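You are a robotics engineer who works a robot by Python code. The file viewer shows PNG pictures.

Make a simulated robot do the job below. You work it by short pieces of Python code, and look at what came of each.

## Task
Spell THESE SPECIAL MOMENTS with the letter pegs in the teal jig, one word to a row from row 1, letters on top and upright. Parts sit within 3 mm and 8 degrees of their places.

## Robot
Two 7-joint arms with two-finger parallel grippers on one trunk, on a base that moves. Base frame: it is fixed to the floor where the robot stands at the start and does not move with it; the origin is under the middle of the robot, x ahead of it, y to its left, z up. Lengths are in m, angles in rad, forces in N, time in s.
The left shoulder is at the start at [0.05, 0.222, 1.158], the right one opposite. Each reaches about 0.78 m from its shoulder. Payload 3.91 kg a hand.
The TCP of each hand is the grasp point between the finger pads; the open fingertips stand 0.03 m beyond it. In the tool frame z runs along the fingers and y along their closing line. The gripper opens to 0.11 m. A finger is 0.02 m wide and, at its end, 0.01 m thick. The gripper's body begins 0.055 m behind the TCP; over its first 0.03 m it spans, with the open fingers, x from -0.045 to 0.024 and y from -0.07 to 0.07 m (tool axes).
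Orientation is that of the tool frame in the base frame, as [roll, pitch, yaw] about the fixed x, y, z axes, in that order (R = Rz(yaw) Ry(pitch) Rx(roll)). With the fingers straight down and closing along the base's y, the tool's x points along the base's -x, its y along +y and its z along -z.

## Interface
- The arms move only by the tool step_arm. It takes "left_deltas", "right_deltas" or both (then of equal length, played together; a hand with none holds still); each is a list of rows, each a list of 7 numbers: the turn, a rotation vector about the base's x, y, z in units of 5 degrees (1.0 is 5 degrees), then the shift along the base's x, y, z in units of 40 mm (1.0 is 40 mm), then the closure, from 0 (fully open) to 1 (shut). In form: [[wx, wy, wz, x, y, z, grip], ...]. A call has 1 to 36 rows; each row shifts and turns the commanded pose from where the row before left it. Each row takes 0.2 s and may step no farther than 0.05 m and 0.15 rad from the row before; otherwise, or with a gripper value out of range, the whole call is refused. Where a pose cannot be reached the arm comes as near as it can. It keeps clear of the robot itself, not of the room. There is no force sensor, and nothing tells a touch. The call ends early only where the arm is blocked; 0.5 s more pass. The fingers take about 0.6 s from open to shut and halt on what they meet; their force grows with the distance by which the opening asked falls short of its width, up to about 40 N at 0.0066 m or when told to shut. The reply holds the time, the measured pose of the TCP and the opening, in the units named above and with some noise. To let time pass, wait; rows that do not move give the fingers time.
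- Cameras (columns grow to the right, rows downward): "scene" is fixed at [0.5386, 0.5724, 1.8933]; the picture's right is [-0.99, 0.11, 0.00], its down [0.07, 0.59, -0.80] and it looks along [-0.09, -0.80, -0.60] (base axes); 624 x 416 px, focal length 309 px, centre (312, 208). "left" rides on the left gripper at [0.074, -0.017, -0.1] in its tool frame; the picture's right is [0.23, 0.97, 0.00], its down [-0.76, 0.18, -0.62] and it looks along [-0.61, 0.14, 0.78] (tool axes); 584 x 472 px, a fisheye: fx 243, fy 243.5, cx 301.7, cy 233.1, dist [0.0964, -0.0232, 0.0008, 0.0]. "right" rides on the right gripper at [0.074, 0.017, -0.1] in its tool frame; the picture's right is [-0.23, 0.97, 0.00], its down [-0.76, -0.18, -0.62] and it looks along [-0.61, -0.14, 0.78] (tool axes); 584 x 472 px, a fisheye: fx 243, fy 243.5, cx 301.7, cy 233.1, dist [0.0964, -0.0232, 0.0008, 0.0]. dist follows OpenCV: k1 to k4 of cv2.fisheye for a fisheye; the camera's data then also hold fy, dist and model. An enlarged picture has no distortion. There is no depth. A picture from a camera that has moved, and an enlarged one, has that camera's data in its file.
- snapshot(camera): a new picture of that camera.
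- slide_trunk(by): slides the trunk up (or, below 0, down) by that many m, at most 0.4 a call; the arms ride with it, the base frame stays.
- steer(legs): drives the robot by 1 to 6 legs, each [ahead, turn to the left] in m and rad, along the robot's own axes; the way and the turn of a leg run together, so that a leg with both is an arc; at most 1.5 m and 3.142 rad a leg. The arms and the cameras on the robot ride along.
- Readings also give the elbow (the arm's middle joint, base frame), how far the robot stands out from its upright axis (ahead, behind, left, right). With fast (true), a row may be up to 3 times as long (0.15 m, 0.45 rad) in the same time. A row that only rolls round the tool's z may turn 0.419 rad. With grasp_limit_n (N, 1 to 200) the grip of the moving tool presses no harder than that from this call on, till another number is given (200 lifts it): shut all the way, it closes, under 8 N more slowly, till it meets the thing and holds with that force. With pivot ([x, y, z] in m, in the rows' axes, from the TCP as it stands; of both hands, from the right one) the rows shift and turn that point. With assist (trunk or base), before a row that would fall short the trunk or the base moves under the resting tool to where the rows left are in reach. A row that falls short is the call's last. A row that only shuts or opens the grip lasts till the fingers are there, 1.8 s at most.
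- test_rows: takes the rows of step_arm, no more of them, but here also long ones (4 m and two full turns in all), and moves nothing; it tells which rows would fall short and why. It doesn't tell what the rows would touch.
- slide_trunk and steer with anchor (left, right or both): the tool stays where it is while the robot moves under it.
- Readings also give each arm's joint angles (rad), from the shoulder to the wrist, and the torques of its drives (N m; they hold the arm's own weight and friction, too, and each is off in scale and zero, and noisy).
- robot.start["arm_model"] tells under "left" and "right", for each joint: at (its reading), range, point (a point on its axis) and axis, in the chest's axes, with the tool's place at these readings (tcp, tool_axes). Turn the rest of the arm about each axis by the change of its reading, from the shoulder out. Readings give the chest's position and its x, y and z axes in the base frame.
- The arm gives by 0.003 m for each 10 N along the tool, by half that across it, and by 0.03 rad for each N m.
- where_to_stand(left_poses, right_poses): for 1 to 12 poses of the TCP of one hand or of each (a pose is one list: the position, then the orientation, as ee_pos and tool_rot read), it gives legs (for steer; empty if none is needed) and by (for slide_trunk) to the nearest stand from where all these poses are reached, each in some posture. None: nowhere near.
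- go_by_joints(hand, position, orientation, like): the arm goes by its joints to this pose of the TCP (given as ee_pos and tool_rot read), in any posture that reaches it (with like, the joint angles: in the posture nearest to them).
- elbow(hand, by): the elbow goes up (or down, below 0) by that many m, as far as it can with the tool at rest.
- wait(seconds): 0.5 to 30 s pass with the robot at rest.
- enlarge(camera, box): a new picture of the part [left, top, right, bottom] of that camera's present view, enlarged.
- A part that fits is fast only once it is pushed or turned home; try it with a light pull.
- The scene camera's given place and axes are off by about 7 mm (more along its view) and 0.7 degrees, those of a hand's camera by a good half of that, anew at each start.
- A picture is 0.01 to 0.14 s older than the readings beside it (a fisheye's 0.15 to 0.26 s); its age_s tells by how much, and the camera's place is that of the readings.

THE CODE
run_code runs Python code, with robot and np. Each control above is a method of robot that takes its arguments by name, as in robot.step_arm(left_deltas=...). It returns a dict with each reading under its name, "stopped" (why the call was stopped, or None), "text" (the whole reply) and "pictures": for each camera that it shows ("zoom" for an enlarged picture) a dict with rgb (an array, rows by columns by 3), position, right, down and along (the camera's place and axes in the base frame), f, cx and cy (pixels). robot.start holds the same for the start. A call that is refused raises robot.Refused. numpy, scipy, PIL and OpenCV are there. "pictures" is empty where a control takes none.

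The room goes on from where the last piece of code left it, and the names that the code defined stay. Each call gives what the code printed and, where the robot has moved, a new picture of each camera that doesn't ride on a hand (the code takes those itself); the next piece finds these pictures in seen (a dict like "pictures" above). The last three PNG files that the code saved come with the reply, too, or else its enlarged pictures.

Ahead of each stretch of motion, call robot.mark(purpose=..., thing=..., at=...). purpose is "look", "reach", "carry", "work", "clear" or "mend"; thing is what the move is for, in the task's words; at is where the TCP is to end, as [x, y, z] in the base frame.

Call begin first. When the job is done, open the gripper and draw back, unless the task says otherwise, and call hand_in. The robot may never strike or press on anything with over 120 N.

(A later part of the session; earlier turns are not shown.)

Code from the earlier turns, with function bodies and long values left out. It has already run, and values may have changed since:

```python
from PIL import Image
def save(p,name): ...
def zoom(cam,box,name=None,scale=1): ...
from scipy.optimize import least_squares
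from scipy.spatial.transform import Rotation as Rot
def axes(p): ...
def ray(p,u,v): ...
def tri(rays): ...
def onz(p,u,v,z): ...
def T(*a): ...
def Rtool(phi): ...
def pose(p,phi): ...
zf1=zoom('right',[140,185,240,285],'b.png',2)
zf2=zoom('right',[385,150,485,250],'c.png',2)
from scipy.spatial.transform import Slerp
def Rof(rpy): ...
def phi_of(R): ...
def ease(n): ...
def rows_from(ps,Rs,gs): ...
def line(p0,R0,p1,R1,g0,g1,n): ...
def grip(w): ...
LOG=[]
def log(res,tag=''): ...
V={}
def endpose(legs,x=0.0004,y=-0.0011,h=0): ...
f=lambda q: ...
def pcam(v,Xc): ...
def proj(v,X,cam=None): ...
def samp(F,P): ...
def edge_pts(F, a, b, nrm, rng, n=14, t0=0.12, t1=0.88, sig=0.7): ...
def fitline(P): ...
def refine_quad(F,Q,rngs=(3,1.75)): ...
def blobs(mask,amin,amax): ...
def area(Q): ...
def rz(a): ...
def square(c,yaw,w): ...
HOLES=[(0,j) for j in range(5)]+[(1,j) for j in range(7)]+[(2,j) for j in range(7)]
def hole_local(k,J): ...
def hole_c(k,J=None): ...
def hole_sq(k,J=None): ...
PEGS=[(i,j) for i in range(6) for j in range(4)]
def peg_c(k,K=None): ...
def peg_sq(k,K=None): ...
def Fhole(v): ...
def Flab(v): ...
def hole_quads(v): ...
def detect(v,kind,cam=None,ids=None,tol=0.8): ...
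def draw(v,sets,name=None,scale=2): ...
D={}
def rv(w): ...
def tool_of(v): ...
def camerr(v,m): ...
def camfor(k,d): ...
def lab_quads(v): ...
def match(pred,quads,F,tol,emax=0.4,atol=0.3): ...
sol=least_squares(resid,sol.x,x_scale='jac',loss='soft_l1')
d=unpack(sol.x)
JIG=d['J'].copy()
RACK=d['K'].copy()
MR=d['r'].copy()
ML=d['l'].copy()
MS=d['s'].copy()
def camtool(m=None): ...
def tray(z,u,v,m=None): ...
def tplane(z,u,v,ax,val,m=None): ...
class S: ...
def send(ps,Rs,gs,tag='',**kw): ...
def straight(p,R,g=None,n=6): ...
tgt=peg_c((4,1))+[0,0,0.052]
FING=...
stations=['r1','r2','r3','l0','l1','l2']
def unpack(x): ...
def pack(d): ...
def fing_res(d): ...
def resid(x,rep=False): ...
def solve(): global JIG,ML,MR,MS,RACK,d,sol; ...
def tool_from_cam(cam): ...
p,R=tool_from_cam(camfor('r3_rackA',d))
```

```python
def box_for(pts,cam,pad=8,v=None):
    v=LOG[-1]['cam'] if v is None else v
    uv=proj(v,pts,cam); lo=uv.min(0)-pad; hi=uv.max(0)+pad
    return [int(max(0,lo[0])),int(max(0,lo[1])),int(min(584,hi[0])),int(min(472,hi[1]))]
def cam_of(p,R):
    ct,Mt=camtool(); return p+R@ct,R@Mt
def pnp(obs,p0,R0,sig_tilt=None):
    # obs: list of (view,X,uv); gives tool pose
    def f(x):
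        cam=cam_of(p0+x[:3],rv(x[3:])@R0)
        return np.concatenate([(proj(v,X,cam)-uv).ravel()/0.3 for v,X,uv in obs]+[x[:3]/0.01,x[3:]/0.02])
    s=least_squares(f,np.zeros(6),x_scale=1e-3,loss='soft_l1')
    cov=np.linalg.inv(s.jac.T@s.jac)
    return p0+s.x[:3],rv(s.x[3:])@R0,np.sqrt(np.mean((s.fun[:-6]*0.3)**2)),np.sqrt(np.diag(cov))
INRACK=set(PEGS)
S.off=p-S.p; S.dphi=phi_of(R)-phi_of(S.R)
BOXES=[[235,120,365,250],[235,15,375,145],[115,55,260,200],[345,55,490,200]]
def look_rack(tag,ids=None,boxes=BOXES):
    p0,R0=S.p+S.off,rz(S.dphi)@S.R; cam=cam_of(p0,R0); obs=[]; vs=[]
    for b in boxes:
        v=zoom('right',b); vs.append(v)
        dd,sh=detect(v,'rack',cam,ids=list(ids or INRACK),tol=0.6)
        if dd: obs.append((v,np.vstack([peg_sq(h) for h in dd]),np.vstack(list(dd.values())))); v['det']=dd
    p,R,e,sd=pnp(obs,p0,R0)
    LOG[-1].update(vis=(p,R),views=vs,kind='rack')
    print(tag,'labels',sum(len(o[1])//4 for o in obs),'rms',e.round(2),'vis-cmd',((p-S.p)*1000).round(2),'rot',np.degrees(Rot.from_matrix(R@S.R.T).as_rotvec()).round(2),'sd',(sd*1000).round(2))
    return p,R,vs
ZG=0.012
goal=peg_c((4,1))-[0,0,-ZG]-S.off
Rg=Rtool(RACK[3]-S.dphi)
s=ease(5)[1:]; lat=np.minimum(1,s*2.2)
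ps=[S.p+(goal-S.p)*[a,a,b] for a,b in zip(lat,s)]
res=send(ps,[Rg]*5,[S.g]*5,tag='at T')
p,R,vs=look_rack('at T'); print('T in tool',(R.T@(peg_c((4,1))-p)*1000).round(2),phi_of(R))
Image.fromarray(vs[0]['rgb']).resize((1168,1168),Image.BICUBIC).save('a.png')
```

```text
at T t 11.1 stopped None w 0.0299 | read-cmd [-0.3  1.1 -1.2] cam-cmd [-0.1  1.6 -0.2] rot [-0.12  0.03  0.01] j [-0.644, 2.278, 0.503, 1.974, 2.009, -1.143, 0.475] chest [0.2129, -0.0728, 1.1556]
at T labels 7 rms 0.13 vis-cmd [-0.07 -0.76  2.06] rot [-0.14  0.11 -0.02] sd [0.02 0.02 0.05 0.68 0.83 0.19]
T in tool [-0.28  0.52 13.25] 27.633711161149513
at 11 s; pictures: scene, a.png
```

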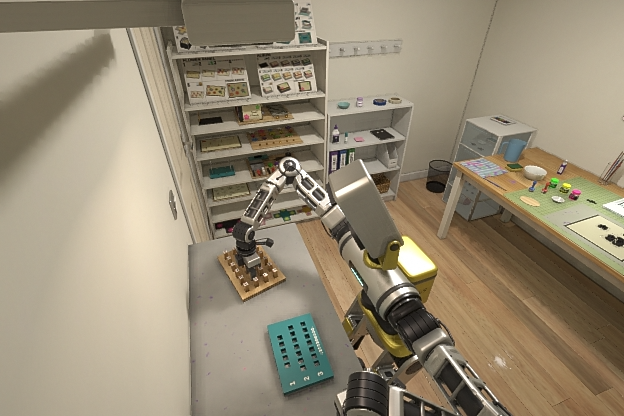

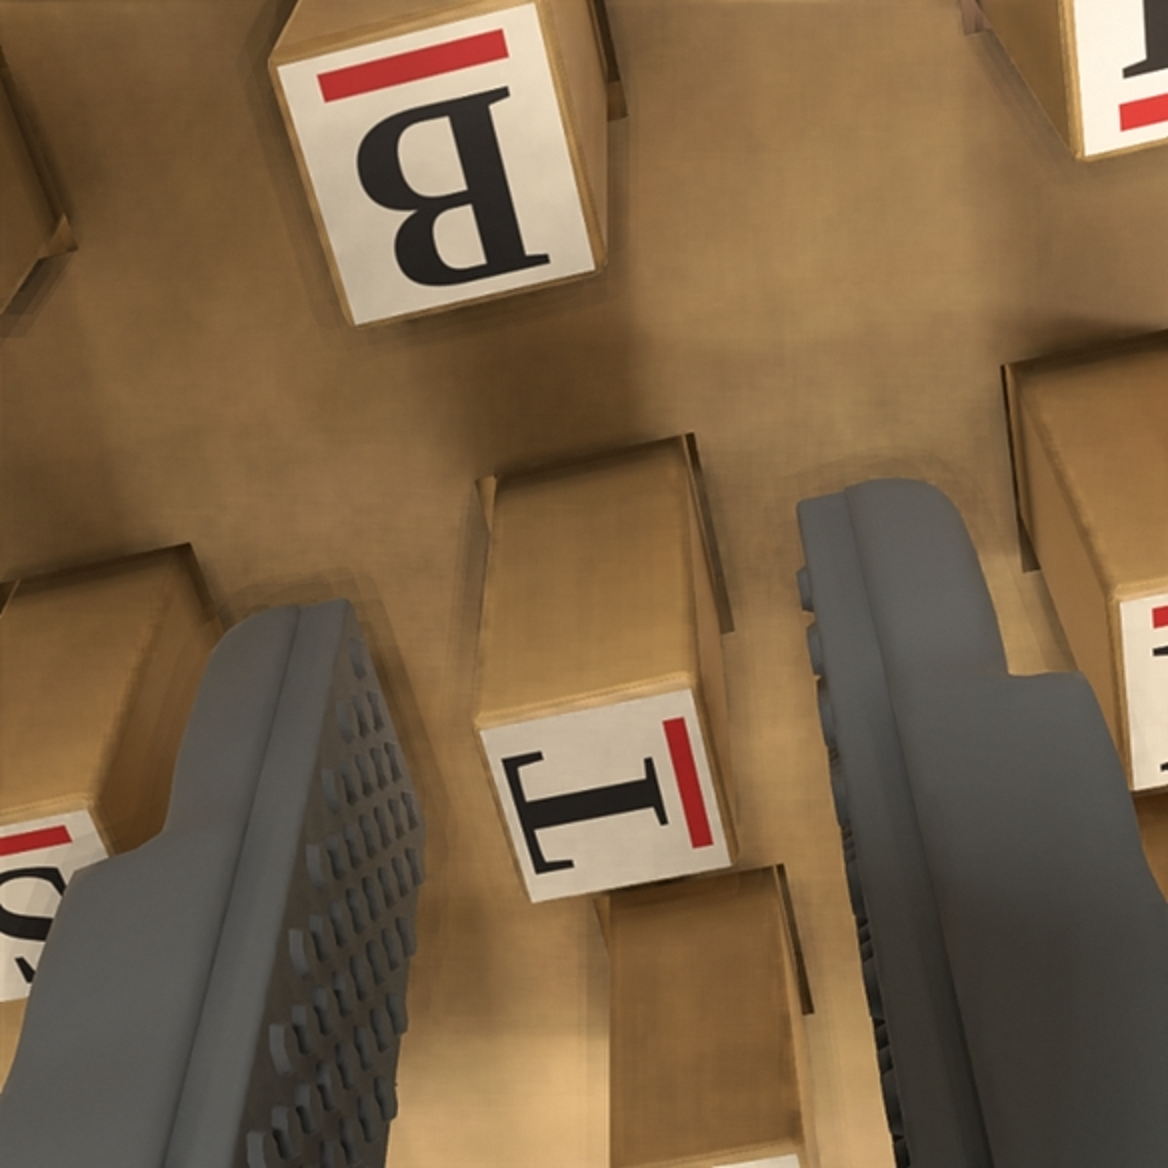

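```python
LET={(0,0):('S',90),(0,1):('S',90),(0,2):('E',0),(0,3):('R',0),(1,0):('E',0),(1,1):('T',180),(1,2):('O',180),(1,3):('F',0),
(2,0):('D',180),(2,1):('E',90),(2,2):('I',90),(2,3):('P',0),(3,0):('N',180),(3,1):('S',0),(3,2):('C',90),(3,3):('M',0),
(4,0):('G',90),(4,1):('T',270),(4,2):('B',0),(4,3):('M',0),(5,0):('A',90),(5,1):('H',0),(5,2):('L',180),(5,3):('E',180)}
def probe(wps):
    p,ph=S.p.copy(),phi_of(S.R); rows=[]
    for q,f in wps:
        n=max(1,int(np.ceil(abs(f-ph)/40)),int(np.ceil(np.linalg.norm(q-p)/0.12)))
        rows+=[[0,0,float((f-ph)/5/n),*map(float,(q-p)/0.04/n),S.g]]*n; p,ph=q,f
    return robot.test_rows(right_deltas=rows)['text'][:110]
up=(S.p+[0,0,0.06],27.5); dz=np.array([0,0,0.045]); J0=(hole_c((0,0))+[0,0,0.1],102)
for h in [(0,0),(0,3),(1,0),(1,3),(1,5),(2,0),(2,3),(2,6)]:
    print(h,'+',probe([up,(hole_c(h)+[0,0,.1],102),(hole_c(h)+dz,102)]),'| -',probe([up,(hole_c(h)+[0,0,.1],-78),(hole_c(h)+dz,-78)]))
for k,(L,th) in LET.items():
    if L in 'RFDGB': continue
    opts=sorted({f for f in [27.5+th+90+m*180 for m in range(-3,2)] if -160<f<215})
    print(k,L,th,[(f,'ok' if 'every' in probe([up,J0,(peg_c(k)+[0,0,.07],f),(peg_c(k)+[0,0,.012],f)]) else 'NO') for f in opts])
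```

```text
(0, 0) + right hand would fall short: row 4, 5, 6 (row 4: joint 1, 2 at its end (1 is at the shoulder); short by 0.091  | - right hand would fall short: row 4, 5, 6 (row 4: joint 1, 2 at its end (1 is at the shoulder); short by 0.09 m
(0, 3) + right hand would fall short: row 3, 4, 5 (row 3: joint 1, 2 at its end (1 is at the shoulder); short by 0.011  | - right hand would fall short: row 3, 4, 5 (row 3: joint 1, 2 at its end (1 is at the shoulder); short by 0.011 
(1, 0) + right hand would fall short: row 3, 4, 5, 6 (row 3: joint 1, 2 at its end (1 is at the shoulder); short by 0.0 | - right hand would fall short: row 3, 4, 5, 6 (row 3: joint 1, 2 at its end (1 is at the shoulder); short by 0.0
(1, 3) + right hand would fall short: row 3, 4, 5 (row 3: joint 1, 2 at its end (1 is at the shoulder); short by 0.022  | - right hand would fall short: row 3, 4, 5 (row 3: joint 1, 2 at its end (1 is at the shoulder); short by 0.021 
(1, 5) + right hand would fall short: row 4, 5 (row 4: joint 1, 2 at its end (1 is at the shoulder); short by 0.085 m a | - right hand would fall short: row 4, 5 (row 4: joint 1, 2 at its end (1 is at the shoulder); short by 0.084 m a
(2, 0) + right hand would fall short: row 4, 5, 6 (row 4: joint 1, 2 at its end (1 is at the shoulder); short by 0.103  | - right hand would fall short: row 4, 5, 6 (row 4: joint 1, 2 at its end (1 is at the shoulder); short by 0.101 
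(2, 3) + right hand would fall short: row 3, 4, 5 (row 3: joint 1, 2 at its end (1 is at the shoulder); short by 0.018  | - right hand would fall short: row 3, 4, 5 (row 3: joint 1, 2 at its end (1 is at the shoulder); short by 0.018 
(2, 6) + right hand would fall short: row 4, 5 (row 4: joint 1, 2 at its end (1 is at the shoulder); short by 0.06 m an | - right hand would fall short: row 4, 5 (row 4: joint 1, 2 at its end (1 is at the shoulder); short by 0.061 m a
(0, 0) S 90 [(-152.5, 'NO'), (27.5, 'NO'), (207.5, 'NO')]
(0, 1) S 90 [(-152.5, 'NO'), (27.5, 'NO'), (207.5, 'NO')]
(0, 2) E 0 [(-62.5, 'NO'), (117.5, 'NO')]
(1, 0) E 0 [(-62.5, 'NO'), (117.5, 'NO')]
(1, 1) T 180 [(-62.5, 'NO'), (117.5, 'NO')]
(1, 2) O 180 [(-62.5, 'NO'), (117.5, 'NO')]
(2, 1) E 90 [(-152.5, 'NO'), (27.5, 'NO'), (207.5, 'NO')]
(2, 2) I 90 [(-152.5, 'NO'), (27.5, 'NO'), (207.5, 'NO')]
(2, 3) P 0 [(-62.5, 'NO'), (117.5, 'NO')]
(3, 0) N 180 [(-62.5, 'NO'), (117.5, 'NO')]
(3, 1) S 0 [(-62.5, 'NO'), (117.5, 'NO')]
(3, 2) C 90 [(-152.5, 'NO'), (27.5, 'NO'), (207.5, 'NO')]
(3, 3) M 0 [(-62.5, 'NO'), (117.5, 'NO')]
(4, 1) T 270 [(-152.5, 'NO'), (27.5, 'NO'), (207.5, 'NO')]
(4, 3) M 0 [(-62.5, 'NO'), (117.5, 'NO')]
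(5, 0) A 90 [(-152.5, 'NO'), (27.5, 'NO'), (207.5, 'NO')]
(5, 1) H 0 [(-62.5, 'NO'), (117.5, 'NO')]
(5, 2) L 180 [(-62.5, 'NO'), (117.5, 'NO')]
(5, 3) E 180 [(-62.5, 'NO'), (117.5, 'NO')]
at 11 s; pictures: scene
```

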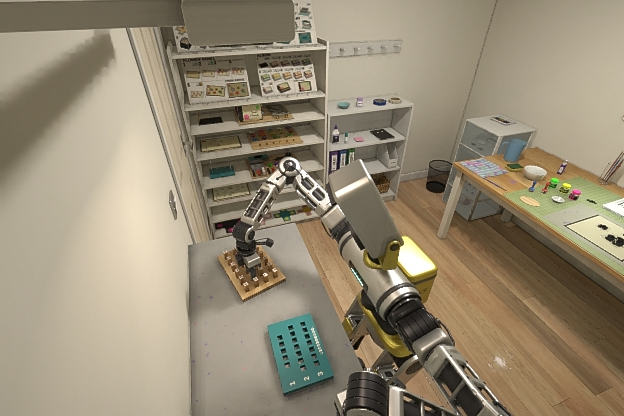

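```python
AM=robot.start['arm_model']['right']; AT=np.array(AM['at']); RG=np.array(AM['range']); PT=np.array(AM['point']); AX=np.array(AM['axis']); AX=AX/np.linalg.norm(AX,axis=1)[:,None]
CH=np.array(res['chest position']); CR=np.array(res['chest axes']).T
def fk(q,full=False):
    R=np.eye(3); t=np.zeros(3); pts=[]; axs=[]
    for i in range(7):
        pts.append(CH+CR@(R@PT[i]+t)); axs.append(CR@R@AX[i])
        Ri=rv(AX[i]*(q[i]-AT[i])); t=R@(PT[i]-Ri@PT[i])+t; R=R@Ri
    p=CH+CR@(R@np.array(AM['tcp'])+t); Rt=CR@R@np.array(AM['tool_axes']).T
    return (p,Rt,np.array(pts),np.array(axs)) if full else (p,Rt)
qn=np.array(res['right_joint angles']); print(fk(qn)[0],S.p,phi_of(fk(qn)[1]),fk(qn,True)[2][3],res['right_elbow'])
def swivel(q):
    _,_,P,_=fk(q,True); s,e,w=P[1],P[3],P[5]; a=(w-s)/np.linalg.norm(w-s); u=np.array([0,0,1.])-a*a[2]; u/=np.linalg.norm(u); r_=np.cross(a,u)
    return np.degrees(np.arctan2((e-s)@r_,(e-s)@u))
def heading(q):
    _,_,P,A=fk(q,True); return np.degrees(np.arctan2(A[4][1],A[4][0]))
def ik(p,R,sw,q0):
    def f(q):
        pp,RR=fk(q); return np.r_[(pp-p)*10,Rot.from_matrix(RR@R.T).as_rotvec(),(swivel(q)-sw)/57]
    s=least_squares(f,q0); return s.x,s.cost
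print('swivel now',swivel(qn),heading(qn))
q0=np.array([2.2,0.3,-2.0+np.pi*0,1.6,2.2,-1.5,0])
qalt=qn.copy(); qalt[0]+=np.pi; qalt[1]=np.pi-qn[1]; qalt[2]-=np.pi; print(qalt,fk(qalt)[0])
for sw in (20,40,60,80,100,120):
    print('swivel',sw)
    for n,p_ in [('h00',hole_c((0,0))+[0,0,.045]),('h20',hole_c((2,0))+[0,0,.045]),('h26',hole_c((2,6))+[0,0,.045]),('h20 up',hole_c((2,0))+[0,0,.1]),('p00',peg_c((0,0))+[0,0,.012]),('p02',peg_c((0,2))+[0,0,.012]),('p53',peg_c((5,3))+[0,0,.012]),('p50',peg_c((5,0))+[0,0,.012])]:
        q,c=ik(p_,Rtool(60),sw,qalt); print('  ',n,q.round(2),'head',heading(q).round(0),'elbow',fk(q,True)[2][3].round(2),'LIM' if ((q<RG[:,0])|(q>RG[:,1])).any() else '', 'bad' if c>1e-6 else '')
```

```text
[ 0.6705 -0.2481  1.0029] [ 0.6712 -0.2493  1.0042] 27.691706911314327 [ 0.5034 -0.4539  1.3056] [0.5036, -0.4507, 1.3062]
swivel now 55.75522620273528 54.87434768278333
[ 2.4976  0.8636 -2.6386  1.974   2.009  -1.143   0.475 ] [ 0.6705 -0.2481  1.0028]
swivel 20
   h00 [ 2.41 -0.29 -2.33  1.54  2.71 -0.94  0.27] head 76.0 elbow [ 0.48 -0.13  1.36]  
   h20 [ 2.52 -0.34 -2.15  1.72  2.68 -0.86  0.51] head 89.0 elbow [ 0.45 -0.12  1.37]  
   h26 [ 2.65 -0.01 -2.33  2.18  2.58 -0.69  0.41] head 83.0 elbow [ 0.46 -0.22  1.41]  
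   h20 up [ 2.6  -0.27 -2.1   1.67  2.74 -1.01  0.47] head 87.0 elbow [ 0.44 -0.14  1.39]  
   p00 [ 2.44  0.54 -3.23  1.39  2.72 -0.99 -0.99] head 3.0 elbow [ 0.53 -0.38  1.34] LIM 
   p02 [ 2.69  0.58 -3.44  1.7   2.68 -0.86 -1.03] head 1.0 elbow [ 0.48 -0.41  1.37] LIM 
   p53 [ 2.88  0.36 -3.16  2.33  2.52 -0.62 -0.38] head 38.0 elbow [ 0.43 -0.35  1.42] LIM 
   p50 [ 2.57  0.3  -2.96  1.86  2.64 -0.79 -0.43] head 35.0 elbow [ 0.5  -0.31  1.38] LIM 
swivel 40
   h00 [ 2.22 -0.14 -2.11  1.54  2.33 -1.08  0.51] head 89.0 elbow [ 0.53 -0.16  1.32]  
   h20 [ 2.28 -0.21 -1.98  1.72  2.3  -1.03  0.77] head 104.0 elbow [ 0.51 -0.14  1.34]  
   h26 [ 2.41  0.18 -2.14  2.18  2.2  -0.9   0.73] head 102.0 elbow [ 0.53 -0.26  1.37]  
   h20 up [ 2.36 -0.16 -1.91  1.67  2.39 -1.15  0.71] head 101.0 elbow [ 0.5  -0.16  1.36]  
   p00 [ 2.43  0.76 -2.94  1.39  2.35 -1.12 -0.77] head 16.0 elbow [ 0.52 -0.43  1.31] LIM 
   p02 [ 2.76  0.83 -3.25  1.7   2.29 -1.02 -0.77] head 16.0 elbow [ 0.46 -0.47  1.33] LIM 
   p53 [ 2.86  0.68 -2.99  2.33  2.15 -0.86 -0.05] head 57.0 elbow [ 0.45 -0.43  1.37] LIM 
   p50 [ 2.48  0.56 -2.71  1.86  2.26 -0.98 -0.15] head 51.0 elbow [ 0.52 -0.38  1.35] LIM 
swivel 60
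   h00 [ 2.   -0.04 -1.88  1.54  2.03 -1.28  0.66] head 98.0 elbow [ 0.57 -0.18  1.27]  
   h20 [ 2.03 -0.13 -1.79  1.72  2.01 -1.25  0.93] head 113.0 elbow [ 0.56 -0.15  1.28]  
   h26 [ 2.13  0.31 -1.9   2.18  1.95 -1.18  0.9 ] head 112.0 elbow [ 0.58 -0.28  1.3 ]  
   h20 up [ 2.11 -0.1  -1.7   1.67  2.1  -1.36  0.89] head 111.0 elbow [ 0.55 -0.16  1.31]  
   p00 [ 2.3   0.97 -2.58  1.39  2.04 -1.31 -0.63] head 24.0 elbow [ 0.52 -0.47  1.26] LIM 
   p02 [ 2.76  1.09 -3.02  1.7   2.   -1.25 -0.61] head 25.0 elbow [ 0.45 -0.51  1.28] LIM 
   p53 [ 2.73  0.98 -2.75  2.33  1.93 -1.15  0.13] head 67.0 elbow [ 0.46 -0.49  1.31] LIM 
   p50 [ 2.28  0.79 -2.37  1.86  1.98 -1.22  0.02] head 61.0 elbow [ 0.54 -0.42  1.29]  
swivel 80
   h00 [ 1.76  0.   -1.63  1.54  1.76 -1.52  0.74] head 102.0 elbow [ 0.6  -0.18  1.21]  
   h20 [ 1.77 -0.1  -1.59  1.72  1.76 -1.51  1.02] head 118.0 elbow [ 0.58 -0.15  1.21]  
   h26 [ 1.81  0.37 -1.62  2.18  1.78 -1.48  1.  ] head 117.0 elbow [ 0.61 -0.29  1.22]  
   h20 up [ 1.86 -0.1  -1.48  1.67  1.86 -1.6   0.99] head 117.0 elbow [ 0.58 -0.16  1.24]  
   p00 [ 1.98  1.11 -2.02  1.39  1.76 -1.52 -0.56] head 28.0 elbow [ 0.52 -0.49  1.21]  
   p02 [ 2.5   1.33 -2.53  1.7   1.76 -1.5  -0.53] head 30.0 elbow [ 0.45 -0.54  1.21]  
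   p53 [ 2.3   1.24 -2.21  2.33  1.77 -1.46  0.22] head 73.0 elbow [ 0.48 -0.52  1.22]  
   p50 [ 1.91  0.93 -1.88  1.86  1.76 -1.49  0.1 ] head 66.0 elbow [ 0.55 -0.45  1.21]  
swivel 100
   h00 [ 1.52 -0.02 -1.38  1.54  1.52 -1.76  0.76] head 103.0 elbow [ 0.6  -0.18  1.15]  
   h20 [ 1.51 -0.12 -1.38  1.72  1.54 -1.77  1.04] head 119.0 elbow [ 0.59 -0.15  1.14]  
   h26 [ 1.49  0.34 -1.33  2.17  1.62 -1.79  1.04] head 120.0 elbow [ 0.62 -0.28  1.14]  
   h20 up [ 1.61 -0.14 -1.28  1.67  1.64 -1.86  1.04] head 119.0 elbow [ 0.58 -0.14  1.17]  
   p00 [ 1.47  1.13 -1.29  1.39  1.49 -1.75 -0.55] head 29.0 elbow [ 0.52 -0.49  1.15]  
   p02 [ 4.34  1.75 -4.16  1.7   1.53 -1.76 -0.51] head 31.0 elbow [ 0.46 -0.54  1.14] LIM 
   p53 [ 1.26  1.26 -1.07  2.33  1.65 -1.79  0.26] head 75.0 elbow [ 0.49 -0.52  1.13]  
   p50 [ 1.45  0.94 -1.28  1.86  1.55 -1.77  0.12] head 67.0 elbow [ 0.56 -0.45  1.14]  
swivel 120
   h00 [ 1.3  -0.09 -1.13  1.54  1.25 -2.01  0.71] head 101.0 elbow [ 0.58 -0.16  1.08]  
   h20 [ 1.26 -0.2  -1.19  1.72  1.3  -2.04  1.  ] head 117.0 elbow [ 0.57 -0.13  1.07] LIM 
   h26 [ 1.19  0.23 -1.08  2.17  1.47 -2.1   1.03] head 119.0 elbow [ 0.6  -0.25  1.06] LIM 
   h20 up [ 1.37 -0.24 -1.08  1.67  1.4  -2.12  1.02] head 119.0 elbow [ 0.57 -0.12  1.11] LIM 
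   p00 [ 1.08  1.01 -0.68  1.39  1.21 -1.97 -0.6 ] head 26.0 elbow [ 0.53 -0.47  1.09]  
   p02 [ 3.79  1.96 -3.39  1.7   1.29 -2.03 -0.55] head 28.0 elbow [ 0.47 -0.52  1.07] LIM 
   p53 [ 0.74  1.02 -0.44  2.33  1.52 -2.11  0.27] head 75.0 elbow [ 0.5  -0.49  1.05] LIM 
   p50 [ 1.08  0.79 -0.79  1.86  1.34 -2.05  0.09] head 65.0 elbow [ 0.56 -0.42  1.07] LIM
at 11 s; pictures: none, as the robot has not moved
```

```python
def simj(qa,qb):
    out=[]
    for t in np.linspace(0,1,11):
        p,R,P,A=fk(qa+(qb-qa)*t,True)
        body=np.array([[0,0,.06],[.024,.07,-.055],[.024,-.07,-.055],[-.045,.07,-.055],[-.045,-.07,-.055],[.1,0,-.09]])@R.T+p
        print('  ',round(t,1),p.round(3),'tilt',np.degrees(np.arccos(-R[2,2])).round(0),'low',body[:,2].min().round(3),'elbow',P[3].round(2))
pa=S.p+[0,0,0.12]
qa,c=ik(pa,S.R,52,qn); print(qa,c)
for pb,ph in [(hole_c((0,0))+[0,0,.16],102),(np.array([0.6,-0.08,1.125]),70)]:
    qb,c=ik(pb,Rtool(ph),80,qalt); print(qb,c); simj(qa,qb)
for h in HOLES: 
    q,c=ik(hole_c(h)+[0,0,.045],Rtool(102),80,qb); print(h,heading(q).round(0),end='; ')
print()
for k in PEGS:
    q,c=ik(peg_c(k)+[0,0,.012],Rtool(102),80,qb); print(k,heading(q).round(0),q[:3].round(2),end='; ')
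```

```text
[-0.3529  2.4031  0.4558  1.8317  2.3148 -1.3591  0.2962] 4.1074737273287535e-21
[ 1.9428 -0.0209 -1.4691  1.4039  1.9258 -1.7175 -0.0538] 1.4524519924998904e-25
code22:7: RuntimeWarning: invalid value encountered in arccos
  print('  ',round(t,1),p.round(3),'tilt',np.degrees(np.arccos(-R[2,2])).round(0),'low',body[:,2].min().round(3),'elbow',P[3].round(2))
   0.0 [ 0.671 -0.249  1.124] tilt nan low 1.064 elbow [ 0.46 -0.44  1.36]
   0.1 [ 0.68  -0.324  1.139] tilt 11.0 low 1.08 elbow [ 0.42 -0.5   1.32]
   0.2 [ 0.681 -0.368  1.123] tilt 22.0 low 1.067 elbow [ 0.4  -0.54  1.26]
   0.3 [ 0.686 -0.371  1.09 ] tilt 33.0 low 1.04 elbow [ 0.4  -0.56  1.19]
   0.4 [ 0.698 -0.331  1.061] tilt 43.0 low 1.017 elbow [ 0.43 -0.55  1.13]
   0.5 [ 0.708 -0.257  1.05 ] tilt 50.0 low 1.011 elbow [ 0.48 -0.51  1.08]
   0.6 [ 0.706 -0.166  1.061] tilt 52.0 low 1.024 elbow [ 0.54 -0.46  1.07]
   0.7 [ 0.683 -0.073  1.085] tilt 48.0 low 1.044 elbow [ 0.58 -0.39  1.09]
   0.8 [0.641 0.007 1.109] tilt 37.0 low 1.061 elbow [ 0.61 -0.32  1.14]
   0.9 [0.593 0.066 1.123] tilt 21.0 low 1.067 elbow [ 0.61 -0.25  1.2 ]
   1.0 [0.553 0.103 1.124] tilt nan low 1.064 elbow [ 0.58 -0.18  1.27]
[ 2.0517  0.6026 -1.5971  1.8766  2.0244 -1.684   0.3293] 1.8598433016290443e-19
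   0.0 [ 0.671 -0.249  1.124] tilt nan low 1.064 elbow [ 0.46 -0.44  1.36]
   0.1 [ 0.669 -0.316  1.139] tilt 7.0 low 1.079 elbow [ 0.42 -0.49  1.34]
   0.2 [ 0.659 -0.356  1.131] tilt 15.0 low 1.073 elbow [ 0.39 -0.53  1.29]
   0.3 [ 0.653 -0.366  1.11 ] tilt 24.0 low 1.055 elbow [ 0.38 -0.55  1.24]
   0.4 [ 0.652 -0.346  1.089] tilt 31.0 low 1.038 elbow [ 0.39 -0.56  1.19]
   0.5 [ 0.655 -0.302  1.077] tilt 37.0 low 1.029 elbow [ 0.43 -0.55  1.15]
   0.6 [ 0.654 -0.245  1.077] tilt 39.0 low 1.031 elbow [ 0.47 -0.53  1.13]
   0.7 [ 0.645 -0.187  1.088] tilt 36.0 low 1.04 elbow [ 0.52 -0.5   1.13]
   0.8 [ 0.629 -0.136  1.102] tilt 29.0 low 1.049 elbow [ 0.56 -0.45  1.16]
   0.9 [ 0.611 -0.099  1.114] tilt 16.0 low 1.056 elbow [ 0.58 -0.41  1.21]
   1.0 [ 0.6   -0.08   1.125] tilt nan low 1.065 elbow [ 0.58 -0.36  1.27]
(0, 0) 102.0; (0, 1) 103.0; (0, 2) 103.0; (0, 3) 102.0; (0, 4) 101.0; (1, 0) 110.0; (1, 1) 111.0; (1, 2) 111.0; (1, 3) 111.0; (1, 4) 111.0; (1, 5) 110.0; (1, 6) 109.0; (2, 0) 118.0; (2, 1) 119.0; (2, 2) 119.0; (2, 3) 119.0; (2, 4) 119.0; (2, 5) 118.0; (2, 6) 117.0; 
(0, 0) 28.0 [ 1.98  1.12 -2.02]; (0, 1) 29.0 [ 2.16  1.23 -2.2 ]; (0, 2) 30.0 [ 2.5   1.33 -2.53]; (0, 3) 29.0 [-0.04  1.77  0.02]; (1, 0) 36.0 [ 1.99  1.11 -2.02]; (1, 1) 37.0 [ 5.31  1.92 -5.33]; (1, 2) 38.0 [-0.64  1.82  0.63]; (1, 3) 37.0 [-0.06  1.78  0.05]; (2, 0) 43.0 [ 1.99  1.09 -2.  ]; (2, 1) 45.0 [ 2.15  1.2  -2.15]; (2, 2) 46.0 [ 2.44  1.3  -2.43]; (2, 3) 45.0 [-0.17  1.78  0.19]; (3, 0) 51.0 [ 1.97  1.05 -1.97]; (3, 1) 53.0 [ 2.11  1.17 -2.09]; (3, 2) 54.0 [ 2.34  1.27 -2.31]; (3, 3) 54.0 [-0.37  1.8   0.41]; (4, 0) 58.0 [ 1.95  1.   -1.92]; (4, 1) 61.0 [ 2.05  1.11 -2.01]; (4, 2) 62.0 [ 2.22  1.21 -2.17]; (4, 3) 63.0 [ 2.53  1.3  -2.47]; (5, 0) 66.0 [ 1.91  0.93 -1.88]; (5, 1) 69.0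 [ 1.99  1.04 -1.94]; (5, 2) 71.0 [ 2.11  1.14 -2.04]; (5, 3) 73.0 [ 2.3   1.24 -2.21];
at 11 s; pictures: none, as the robot has not moved
```

```python
robot.mark(purpose='reach',thing='letter peg T',at=list(map(float,S.p)))
res=send([S.p],[S.R],[1.0],tag='grip T',grasp_limit_n=25)
INRACK.discard((4,1))
S.off=p-S.p
p,R,vs=look_rack('grip T'); print('T in tool',(R.T@(peg_c((4,1))-p)*1000).round(2),phi_of(R))
PBOX=[258,135,348,232]
vg=zoom('right',PBOX,'a.png',2)
```

```text
grip T t 12.2 stopped None w 0.0141 | read-cmd [-0.3  1.1 -1.3] cam-cmd [-0.2  1.6 -0.3] rot [-0.14  0.03 -0.  ] j [-0.644, 2.278, 0.503, 1.974, 2.009, -1.143, 0.475] chest [0.2129, -0.0728, 1.1556]
grip T labels 7 rms 0.14 vis-cmd [-0.13 -0.86 -0.77] rot [-0.12  0.08 -0.03] sd [0.02 0.02 0.08 0.94 1.19 0.2 ]
T in tool [-0.36  0.57 10.43] 27.628064559328333
at 12 s; pictures: scene, a.png
```

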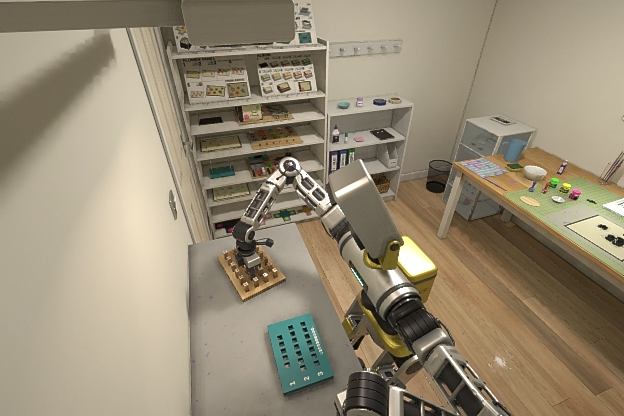

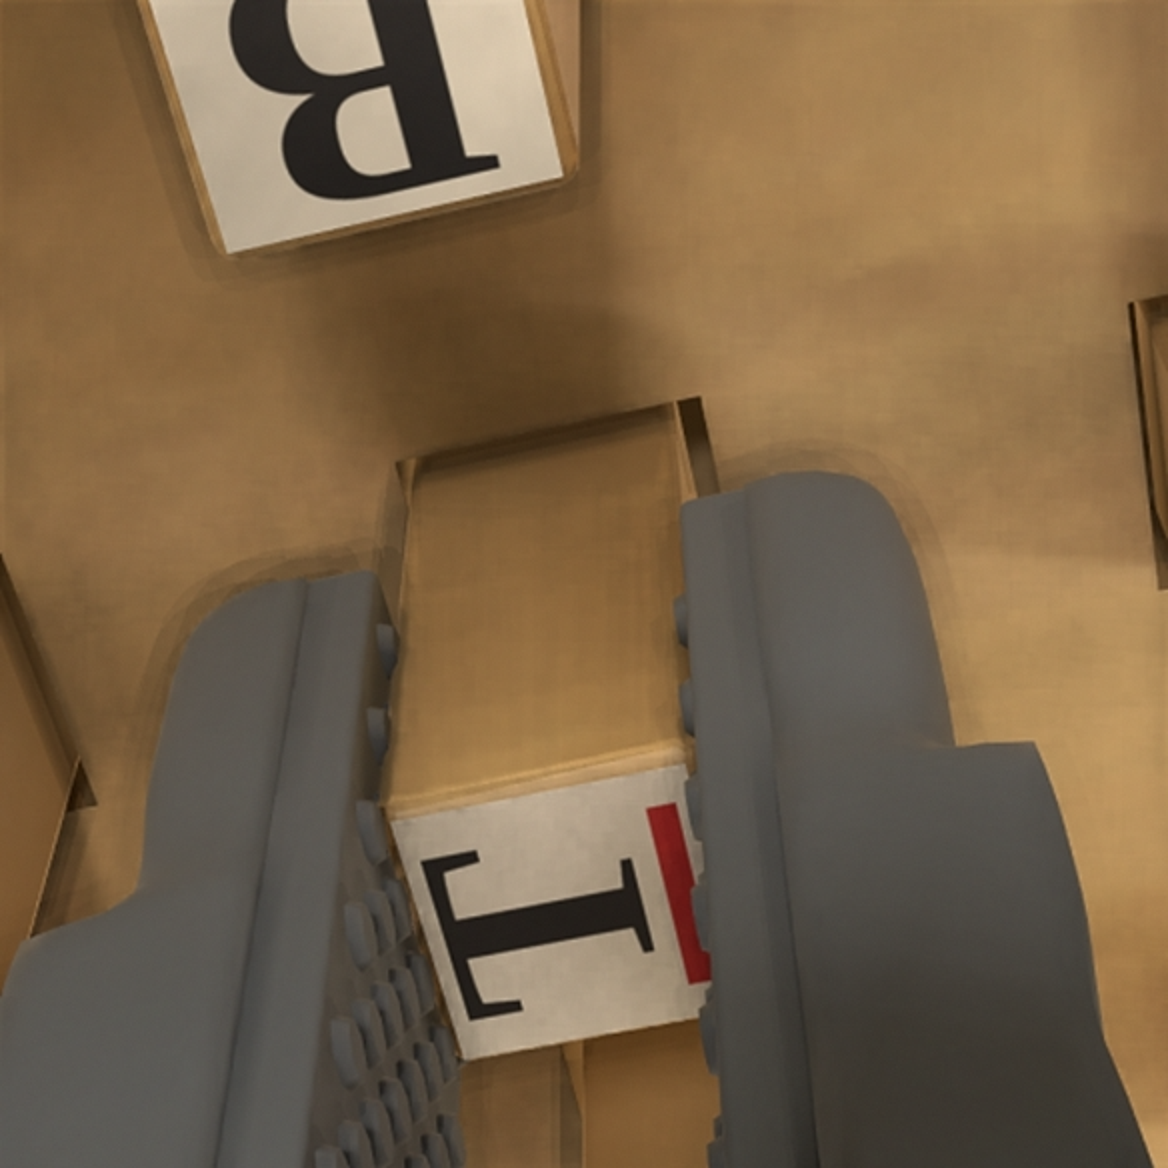

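```python
S.off=p-S.p
robot.mark(purpose='carry',thing='letter peg T to row 1, place 1',at=list(map(float,hole_c((0,0))+[0,0,0.04])))
res=send(*straight(S.p+[0,0,0.15],S.R,1.0,7),tag='lift T')
vlift=zoom('right',[250,110,360,230],'a.png',2)
pb=hole_c((0,0))+[0,0,.165]
qb,c=ik(pb,Rtool(102),80,qalt); print(qb)
try:
    res=robot.go_by_joints(hand='right',position=list(map(float,pb)),orientation=pose(pb,102)[3:],like=list(map(float,qb)))
    print(res['text']); S.p=pb.copy(); S.R=Rtool(102); e=log(res,'over jig'); save(e['cam'],'r.png')
except robot.Refused as ex: print('refused',ex)
```

```text
lift T t 14.0 stopped None w 0.0141 | read-cmd [-0.9  0.5  1.3] cam-cmd [-0.3  0.7  0.6] rot [-0.12 -0.04 -0.03] j [-0.401, 2.334, 0.635, 1.773, 2.262, -1.524, 0.354] chest [0.2129, -0.0728, 1.1556]
[ 1.9506 -0.0231 -1.4627  1.394   1.9317 -1.7268 -0.0576]
refused it found no way there; nothing moved
at 14 s; pictures: scene, a.png
```

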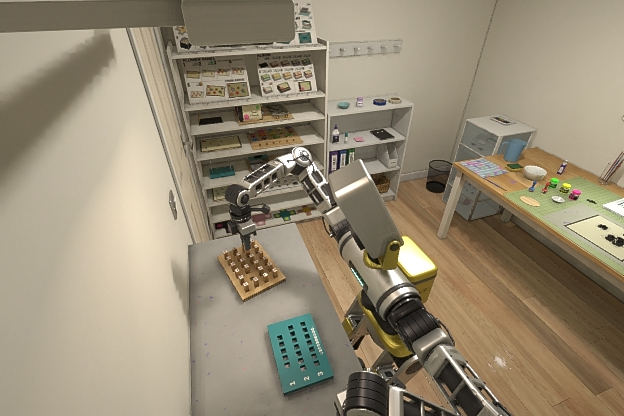

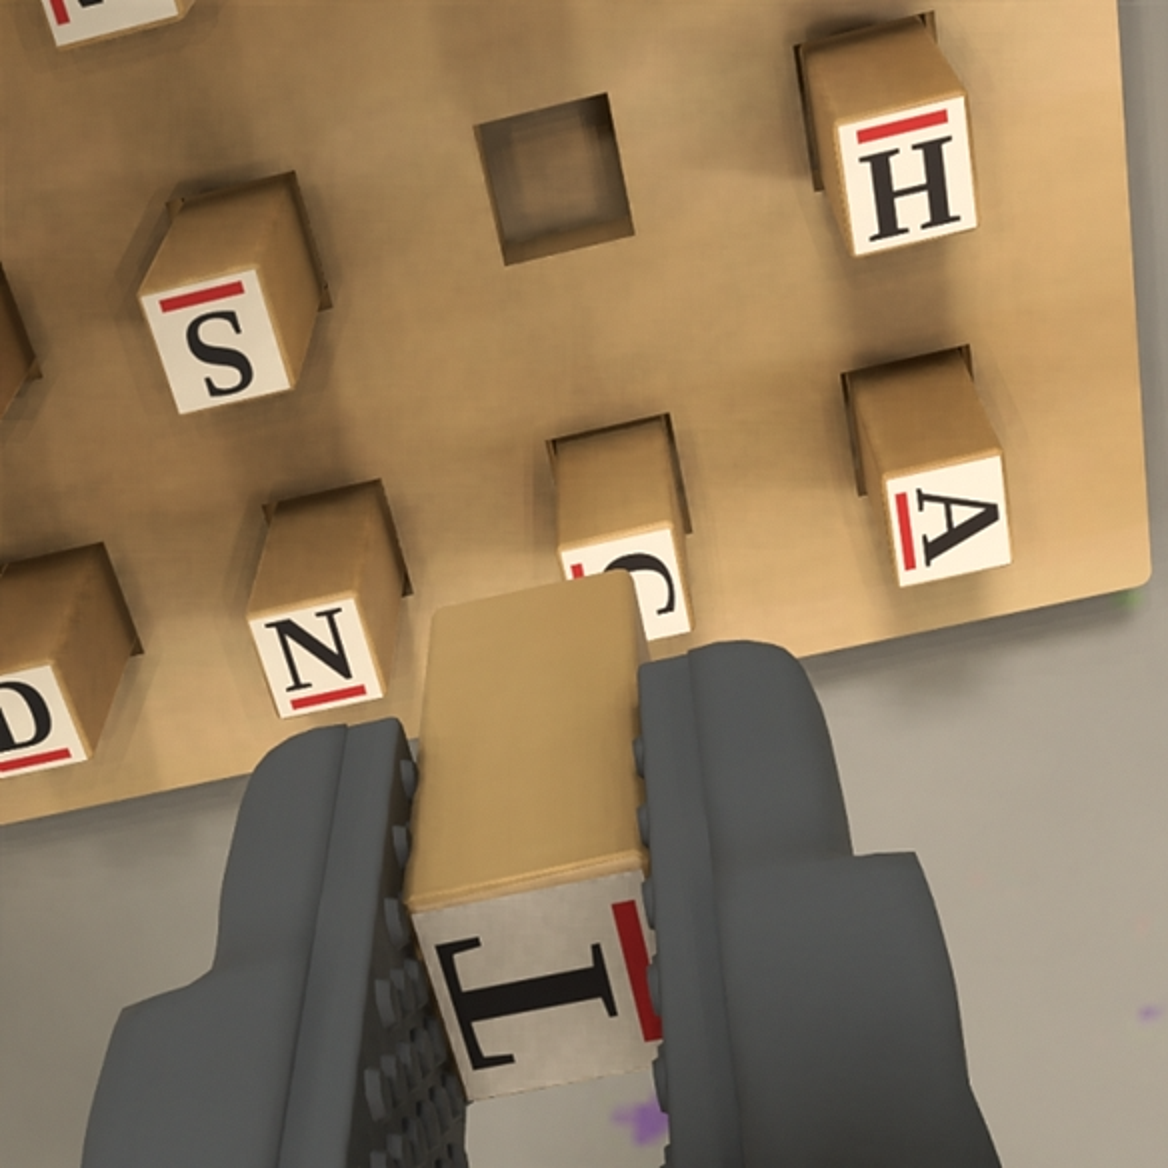

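```python
qa=np.array(LOG[-1]['right_joint angles']); pa=fk(qa)[0]
def evalj(qa,qb):
    Ps=[];low=9;tilt=0
    for t in np.linspace(0,1,21):
        p,R=fk(qa+(qb-qa)*t); Ps.append(p)
        body=np.array([[0,0,.06],[.024,.07,-.055],[.024,-.07,-.055],[-.045,.07,-.055],[-.045,-.07,-.055],[.1,0,-.09]])@R.T+p
        low=min(low,body[:,2].min()); tilt=max(tilt,np.degrees(np.arccos(min(1,-R[2,2]))))
    Ps=np.array(Ps); a,b=Ps[0],Ps[-1]; u=(b-a)/np.linalg.norm(b-a); t=np.clip((Ps-a)@u,0,np.linalg.norm(b-a))
    lin=a+(b-a)*np.linspace(0,1,21)[:,None]
    return np.round([np.linalg.norm(Ps-a-t[:,None]*u,axis=1).max(),np.linalg.norm(Ps-lin,axis=1).max(),min(a[2],b[2])-Ps[:,2].min(),low,tilt],3)
for pb in [hole_c((0,0))+[0,0,.165],hole_c((0,0))+[0,0,.12],np.array([0.57,0.03,1.10]),np.array([0.6,-0.08,1.125]),np.array([0.6,-0.08,1.10]),np.array([0.62,-0.15,1.12])]:
    for sw in (60,75,90):
        qb,c=ik(pb,Rtool(102),sw,qalt); print(pb,sw,qb.round(2),evalj(qa,qb))
```

```text
[0.5526 0.1034 1.1294] 60 [ 2.17 -0.03 -1.73  1.39  2.19 -1.53 -0.16] [ 0.13   0.238  0.048  1.047 58.88 ]
[0.5526 0.1034 1.1294] 75 [ 2.01 -0.02 -1.53  1.39  2.   -1.67 -0.08] [ 0.139  0.252  0.064  1.029 53.854]
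[0.5526 0.1034 1.1294] 90 [ 1.84 -0.04 -1.33  1.39  1.81 -1.84 -0.02] [ 0.149  0.266  0.081  1.008 49.435]
[0.5526 0.1034 1.0844] 60 [ 2.11 -0.03 -1.78  1.47  2.14 -1.43 -0.13] [ 0.13   0.233  0.021  1.024 57.53 ]
[0.5526 0.1034 1.0844] 75 [ 1.94 -0.01 -1.59  1.47  1.94 -1.59 -0.05] [ 0.141  0.247  0.04   1.006 52.103]
[0.5526 0.1034 1.0844] 90 [ 1.77 -0.02 -1.39  1.47  1.75 -1.76  0.  ] [ 0.152  0.262  0.06   0.983 47.272]
[0.57 0.03 1.1 ] 60 [ 2.19  0.22 -1.82  1.69  2.16 -1.42 -0.17] [ 0.121  0.199  0.018  1.04  52.319]
[0.57 0.03 1.1 ] 75 [ 1.99  0.24 -1.6   1.69  1.99 -1.59 -0.08] [ 0.129  0.213  0.033  1.024 46.764]
[0.57 0.03 1.1 ] 90 [ 1.8   0.23 -1.38  1.69  1.82 -1.78 -0.01] [ 0.139  0.225  0.051  1.004 41.92 ]
[ 0.6   -0.08   1.125] 60 [ 2.37  0.54 -1.99  1.88  2.23 -1.44 -0.38] [ 0.12   0.167  0.029  1.053 45.818]
[ 0.6   -0.08   1.125] 75 [ 2.14  0.6  -1.7   1.88  2.07 -1.62 -0.26] [ 0.127  0.177  0.037  1.042 39.847]
[ 0.6   -0.08   1.125] 90 [ 1.88  0.59 -1.4   1.88  1.93 -1.82 -0.17] [ 0.132  0.185  0.046  1.03  34.711]
[ 0.6  -0.08  1.1 ] 60 [ 2.33  0.55 -2.01  1.92  2.18 -1.39 -0.35] [ 0.12   0.165  0.016  1.039 44.942]
[ 0.6  -0.08  1.1 ] 75 [ 2.09  0.61 -1.72  1.92  2.02 -1.57 -0.24] [ 0.128  0.176  0.025  1.028 38.614]
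[ 0.6  -0.08  1.1 ] 90 [ 1.84  0.61 -1.42  1.92  1.89 -1.77 -0.16] [ 0.134  0.184  0.035  1.015 33.187]
[ 0.62 -0.15  1.12] 60 [ 2.52  0.71 -2.2   1.95  2.23 -1.42 -0.56] [ 0.128  0.154  0.032  1.044 42.187]
[ 0.62 -0.15  1.12] 75 [ 2.26  0.81 -1.86  1.95  2.08 -1.61 -0.44] [ 0.135  0.163  0.034  1.037 35.48 ]
[ 0.62 -0.15  1.12] 90 [ 1.95  0.83 -1.49  1.95  1.95 -1.8  -0.35] [ 0.139  0.168  0.038  1.03  29.441]
at 14 s; pictures: none, as the robot has not moved
```

```python
pb=np.array([0.6,-0.08,1.12])
qb,c=ik(pb,Rtool(102),78,qalt); print(qb,evalj(qa,qb))
try:
    res=robot.go_by_joints(hand='right',position=list(map(float,pb)),orientation=pose(pb,102)[3:],like=list(map(float,qb)))
    print(res['text']); S.p=pb.copy(); S.R=Rtool(102); e=log(res,'half way'); save(e['cam'],'r.png')
    print(tool_of(e['cam'])[0],swivel(np.array(res['right_joint angles'])))
except robot.Refused as ex: print('refused',ex)
```

```text
[ 2.0769  0.6038 -1.6419  1.886   2.0338 -1.6491 -0.2383] [ 0.128  0.178  0.036  1.037 38.475]
refused it found no way there; nothing moved
at 14 s; pictures: scene
```

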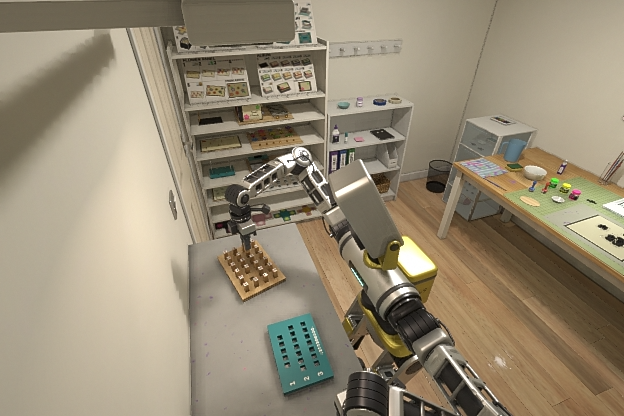

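```python
def probe(wps,nch=400,step=0.045,rot=8):
    p,ph=S.p.copy(),S.phi; rows=[]
    for q,f in wps:
        n=max(1,int(np.ceil(abs(f-ph)/rot)),int(np.ceil(np.linalg.norm(q-p)/step)))
        rows+=[[0,0,float((f-ph)/5/n),*map(float,(q-p)/0.04/n),S.g]]*n; p,ph=np.array(q),f
    return robot.test_rows(right_deltas=rows)['text'][:nch]
S.phi=phi_of(S.R)
for q in [hole_c((0,0))+[0,0,.165],hole_c((0,0))+[0,0,.05],hole_c((2,0))+[0,0,.05],hole_c((2,6))+[0,0,.05],np.array([0.6,-0.08,1.12]),np.array([0.62,-0.15,1.12])]:
    print(q,probe([(q,102)]))
print(LOG[-1]['text'])
```

```text
[0.5526 0.1034 1.1294] right hand would fall short: row 5, 6, 7, 8, 9, 10 (row 5: joint 2 at its end (1 is at the shoulder); short by 0.005 m and 0.017 rad; another posture of the arm reaches the last pose; with assist the robot looks for a place from which the rows are in reach)
[0.5526 0.1034 1.0144] right hand would fall short: row 6, 7, 8, 9, 10 (row 6: joint 1, 2 at its end (1 is at the shoulder); short by 0.036 m and 0.122 rad; another posture of the arm reaches the last pose; with assist the robot looks for a place from which the rows are in reach)
[0.4653 0.1084 1.0144] right hand would fall short: row 6, 7, 8, 9, 10 (row 6: joint 1, 2 at its end (1 is at the shoulder); short by 0.04 m and 0.122 rad; another posture of the arm reaches the last pose; with assist the robot looks for a place from which the rows are in reach)
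[ 0.4941 -0.0271  1.0144] right hand would fall short: row 8, 9, 10 (row 8: joint 1, 2 at its end (1 is at the shoulder); short by 0.006 m and 0.017 rad; another posture of the arm reaches the last pose; with assist the robot looks for a place from which the rows are in reach)
[ 0.6  -0.08  1.12] every row is in reach
[ 0.62 -0.15  1.12] every row is in reach
t: 14.0
left_ee_pos: [0.4254, 0.3742, 1.1813]
left_tool_rot: [3.141, 0.0, -2.885]
left_width: 0.1099
left_joint angles: [2.77, 1.304, -2.18, 1.88, -1.119, 2.014, -2.555]
left_joint torques: [5.73, -7.97, 5.2, -1.97, 0.05, 0.04, -0.02]
left_elbow: [0.1779, 0.4363, 1.239]
right_ee_pos: [0.6703, -0.2488, 1.1555]
right_tool_rot: [-3.14, -0.003, -2.659]
right_width: 0.0141
right_joint angles: [-0.401, 2.334, 0.635, 1.773, 2.262, -1.524, 0.354]
right_joint torques: [8.78, 5.41, 4.33, -3.07, 0.04, -0.06, 0.01]
right_elbow: [0.4688, -0.4522, 1.3463]
right joints allow a turn about the tool's z of: [2.793, -3.491]
trunk travel left (down, up): [-0.398, 0.085]
robot x, y, heading: [0.2157, -0.0727, 0.256]
stands out: [0.446, 0.293, 0.571, 0.504]
chest position: [0.2129, -0.0728, 1.1556]
chest axes: [[0.9674, 0.2532, 0.0], [-0.2532, 0.9674, 0.0], [0.0, 0.0, 1.0]]
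at 14 s; pictures: scene
```

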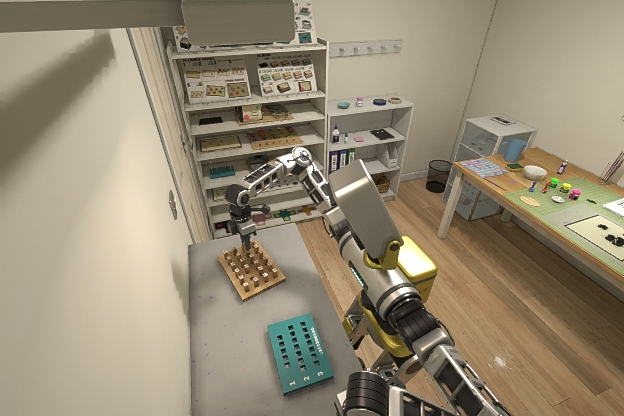

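```python
cands=[]
for pb in [hole_c((0,0))+[0,0,.165],np.array([0.57,0.03,1.13]),np.array([0.6,-0.08,1.14]),np.array([0.6,-0.08,1.11]),np.array([0.62,-0.15,1.15]),np.array([0.62,-0.15,1.12]),np.array([0.64,-0.2,1.15]),np.array([0.6,-0.08,1.19]),np.array([0.64,-0.2,1.19])]:
    for ph in (102,60):
        for sw in (70,55,40):
            qb,c=ik(pb,Rtool(ph),sw,qalt)
            if ((qb<RG[:,0]+.05)|(qb>RG[:,1]-.05)).any(): continue
            ev=evalj(qa,qb)
            if ev[3]>1.03: cands.append((pb,ph,sw,qb,ev))
done=False
for pb,ph,sw,qb,ev in cands:
    try:
        res=robot.go_by_joints(hand='right',position=list(map(float,pb)),orientation=pose(pb,ph)[3:],like=list(map(float,qb)))
        print('OK',pb,ph,sw,qb,ev); print(res['text']); S.p=pb.copy(); S.R=Rtool(ph); S.phi=ph; e=log(res,'half way'); save(e['cam'],'r.png')
        print(tool_of(e['cam'])[0],swivel(np.array(res['right_joint angles']))); done=True; break
    except robot.Refused as ex: print('refused',pb,ph,sw,ev,str(ex)[:40])
```

```text
refused [0.5526 0.1034 1.1294] 102 70 [ 0.136  0.247  0.058  1.035 55.429] it found no way there; nothing moved
refused [0.5526 0.1034 1.1294] 102 55 [ 0.128  0.233  0.043  1.053 60.714] it found no way there; nothing moved
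refused [0.5526 0.1034 1.1294] 102 40 [ 0.119  0.218  0.03   1.06  66.432] it found no way there; nothing moved
refused [0.5526 0.1034 1.1294] 60 70 [ 0.136  0.247  0.058  1.035 55.429] it found no way there; nothing moved
refused [0.5526 0.1034 1.1294] 60 55 [ 0.128  0.233  0.043  1.053 60.715] it found no way there; nothing moved
refused [0.5526 0.1034 1.1294] 60 40 [ 0.119  0.218  0.03   1.062 66.432] it found no way there; nothing moved
refused [0.57 0.03 1.13] 102 70 [ 0.125  0.211  0.045  1.045 49.689] it found no way there; nothing moved
refused [0.57 0.03 1.13] 102 55 [ 0.119  0.198  0.032  1.06  55.225] it found no way there; nothing moved
refused [0.57 0.03 1.13] 102 40 [ 0.11   0.185  0.021  1.07  61.396] it found no way there; nothing moved
refused [0.57 0.03 1.13] 60 70 [ 0.125  0.211  0.045  1.045 49.689] it found no way there; nothing moved
refused [0.57 0.03 1.13] 60 55 [ 0.119  0.198  0.032  1.06  55.225] it found no way there; nothing moved
refused [0.57 0.03 1.13] 60 40 [ 0.11   0.185  0.021  1.07  61.397] it found no way there; nothing moved
refused [ 0.6  -0.08  1.14] 102 70 [ 0.125  0.175  0.042  1.053 42.443] it found no way there; nothing moved
refused [ 0.6  -0.08  1.14] 102 55 [ 0.118  0.164  0.036  1.062 48.54 ] it found no way there; nothing moved
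refused [ 0.6  -0.08  1.14] 102 40 [ 0.111  0.152  0.031  1.069 55.239] it found no way there; nothing moved
refused [ 0.6  -0.08  1.14] 60 70 [ 0.125  0.175  0.042  1.053 42.444] it found no way there; nothing moved
refused [ 0.6  -0.08  1.14] 60 55 [ 0.118  0.164  0.036  1.062 48.541] it found no way there; nothing moved
refused [ 0.6  -0.08  1.14] 60 40 [ 0.111  0.152  0.031  1.069 55.241] it found no way there; nothing moved
refused [ 0.6  -0.08  1.11] 102 70 [ 0.125  0.173  0.026  1.038 41.103] it found no way there; nothing moved
refused [ 0.6  -0.08  1.11] 102 55 [ 0.118  0.162  0.018  1.048 47.558] it found no way there; nothing moved
refused [ 0.6  -0.08  1.11] 102 40 [ 0.11   0.149  0.012  1.044 54.757] it found no way there; nothing moved
refused [ 0.6  -0.08  1.11] 60 70 [ 0.125  0.173  0.026  1.038 41.104] it found no way there; nothing moved
refused [ 0.6  -0.08  1.11] 60 55 [ 0.118  0.162  0.018  1.048 47.558] it found no way there; nothing moved
refused [ 0.6  -0.08  1.11] 60 40 [ 0.11   0.149  0.012  1.044 54.758] it found no way there; nothing moved
refused [ 0.62 -0.15  1.15] 102 70 [ 0.133  0.161  0.049  1.054 39.16 ] it found no way there; nothing moved
refused [ 0.62 -0.15  1.15] 102 55 [ 0.126  0.152  0.049  1.058 45.734] it found no way there; nothing moved
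refused [ 0.62 -0.15  1.15] 60 70 [ 0.133  0.161  0.049  1.054 39.161] it found no way there; nothing moved
refused [ 0.62 -0.15  1.15] 60 55 [ 0.126  0.152  0.049  1.058 45.735] it found no way there; nothing moved
refused [ 0.62 -0.15  1.12] 102 70 [ 0.133  0.159  0.033  1.039 37.683] it found no way there; nothing moved
refused [ 0.62 -0.15  1.12] 102 55 [ 0.125  0.15   0.031  1.046 44.632] it found no way there; nothing moved
refused [ 0.62 -0.15  1.12] 60 70 [ 0.133  0.159  0.033  1.039 37.684] it found no way there; nothing moved
refused [ 0.62 -0.15  1.12] 60 55 [ 0.125  0.15   0.031  1.046 44.633] it found no way there; nothing moved
refused [ 0.64 -0.2   1.15] 102 70 [ 0.144  0.157  0.056  1.046 37.359] it found no way there; nothing moved
refused [ 0.64 -0.2   1.15] 102 55 [ 0.135  0.148  0.059  1.047 44.285] it found no way there; nothing moved
refused [ 0.64 -0.2   1.15] 60 70 [ 0.144  0.157  0.056  1.046 37.36 ] it found no way there; nothing moved
refused [ 0.64 -0.2   1.15] 60 55 [ 0.135  0.148  0.059  1.047 44.286] it found no way there; nothing moved
refused [ 0.6  -0.08  1.19] 102 70 [ 0.127  0.18   0.037  1.074 44.68 ] it found no way there; nothing moved
refused [ 0.6  -0.08  1.19] 102 55 [ 0.122  0.17   0.035  1.079 50.17 ] it found no way there; nothing moved
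refused [ 0.6  -0.08  1.19] 102 40 [ 0.115  0.16   0.033  1.083 56.054] it found no way there; nothing moved
refused [ 0.6  -0.08  1.19] 60 70 [ 0.127  0.18   0.037  1.074 44.68 ] it found no way there; nothing moved
refused [ 0.6  -0.08  1.19] 60 55 [ 0.122  0.17   0.035  1.079 50.171] it found no way there; nothing moved
refused [ 0.6  -0.08  1.19] 60 40 [ 0.116  0.16   0.033  1.083 56.056] it found no way there; nothing moved
refused [ 0.64 -0.2   1.19] 102 70 [ 0.146  0.16   0.046  1.063 39.32 ] it found no way there; nothing moved
refused [ 0.64 -0.2   1.19] 102 55 [ 0.137  0.152  0.051  1.061 45.751] it found no way there; nothing moved
refused [ 0.64 -0.2   1.19] 60 70 [ 0.146  0.16   0.046  1.063 39.321] it found no way there; nothing moved
refused [ 0.64 -0.2   1.19] 60 55 [ 0.137  0.152  0.051  1.061 45.752] it found no way there; nothing moved
at 14 s; pictures: scene
```

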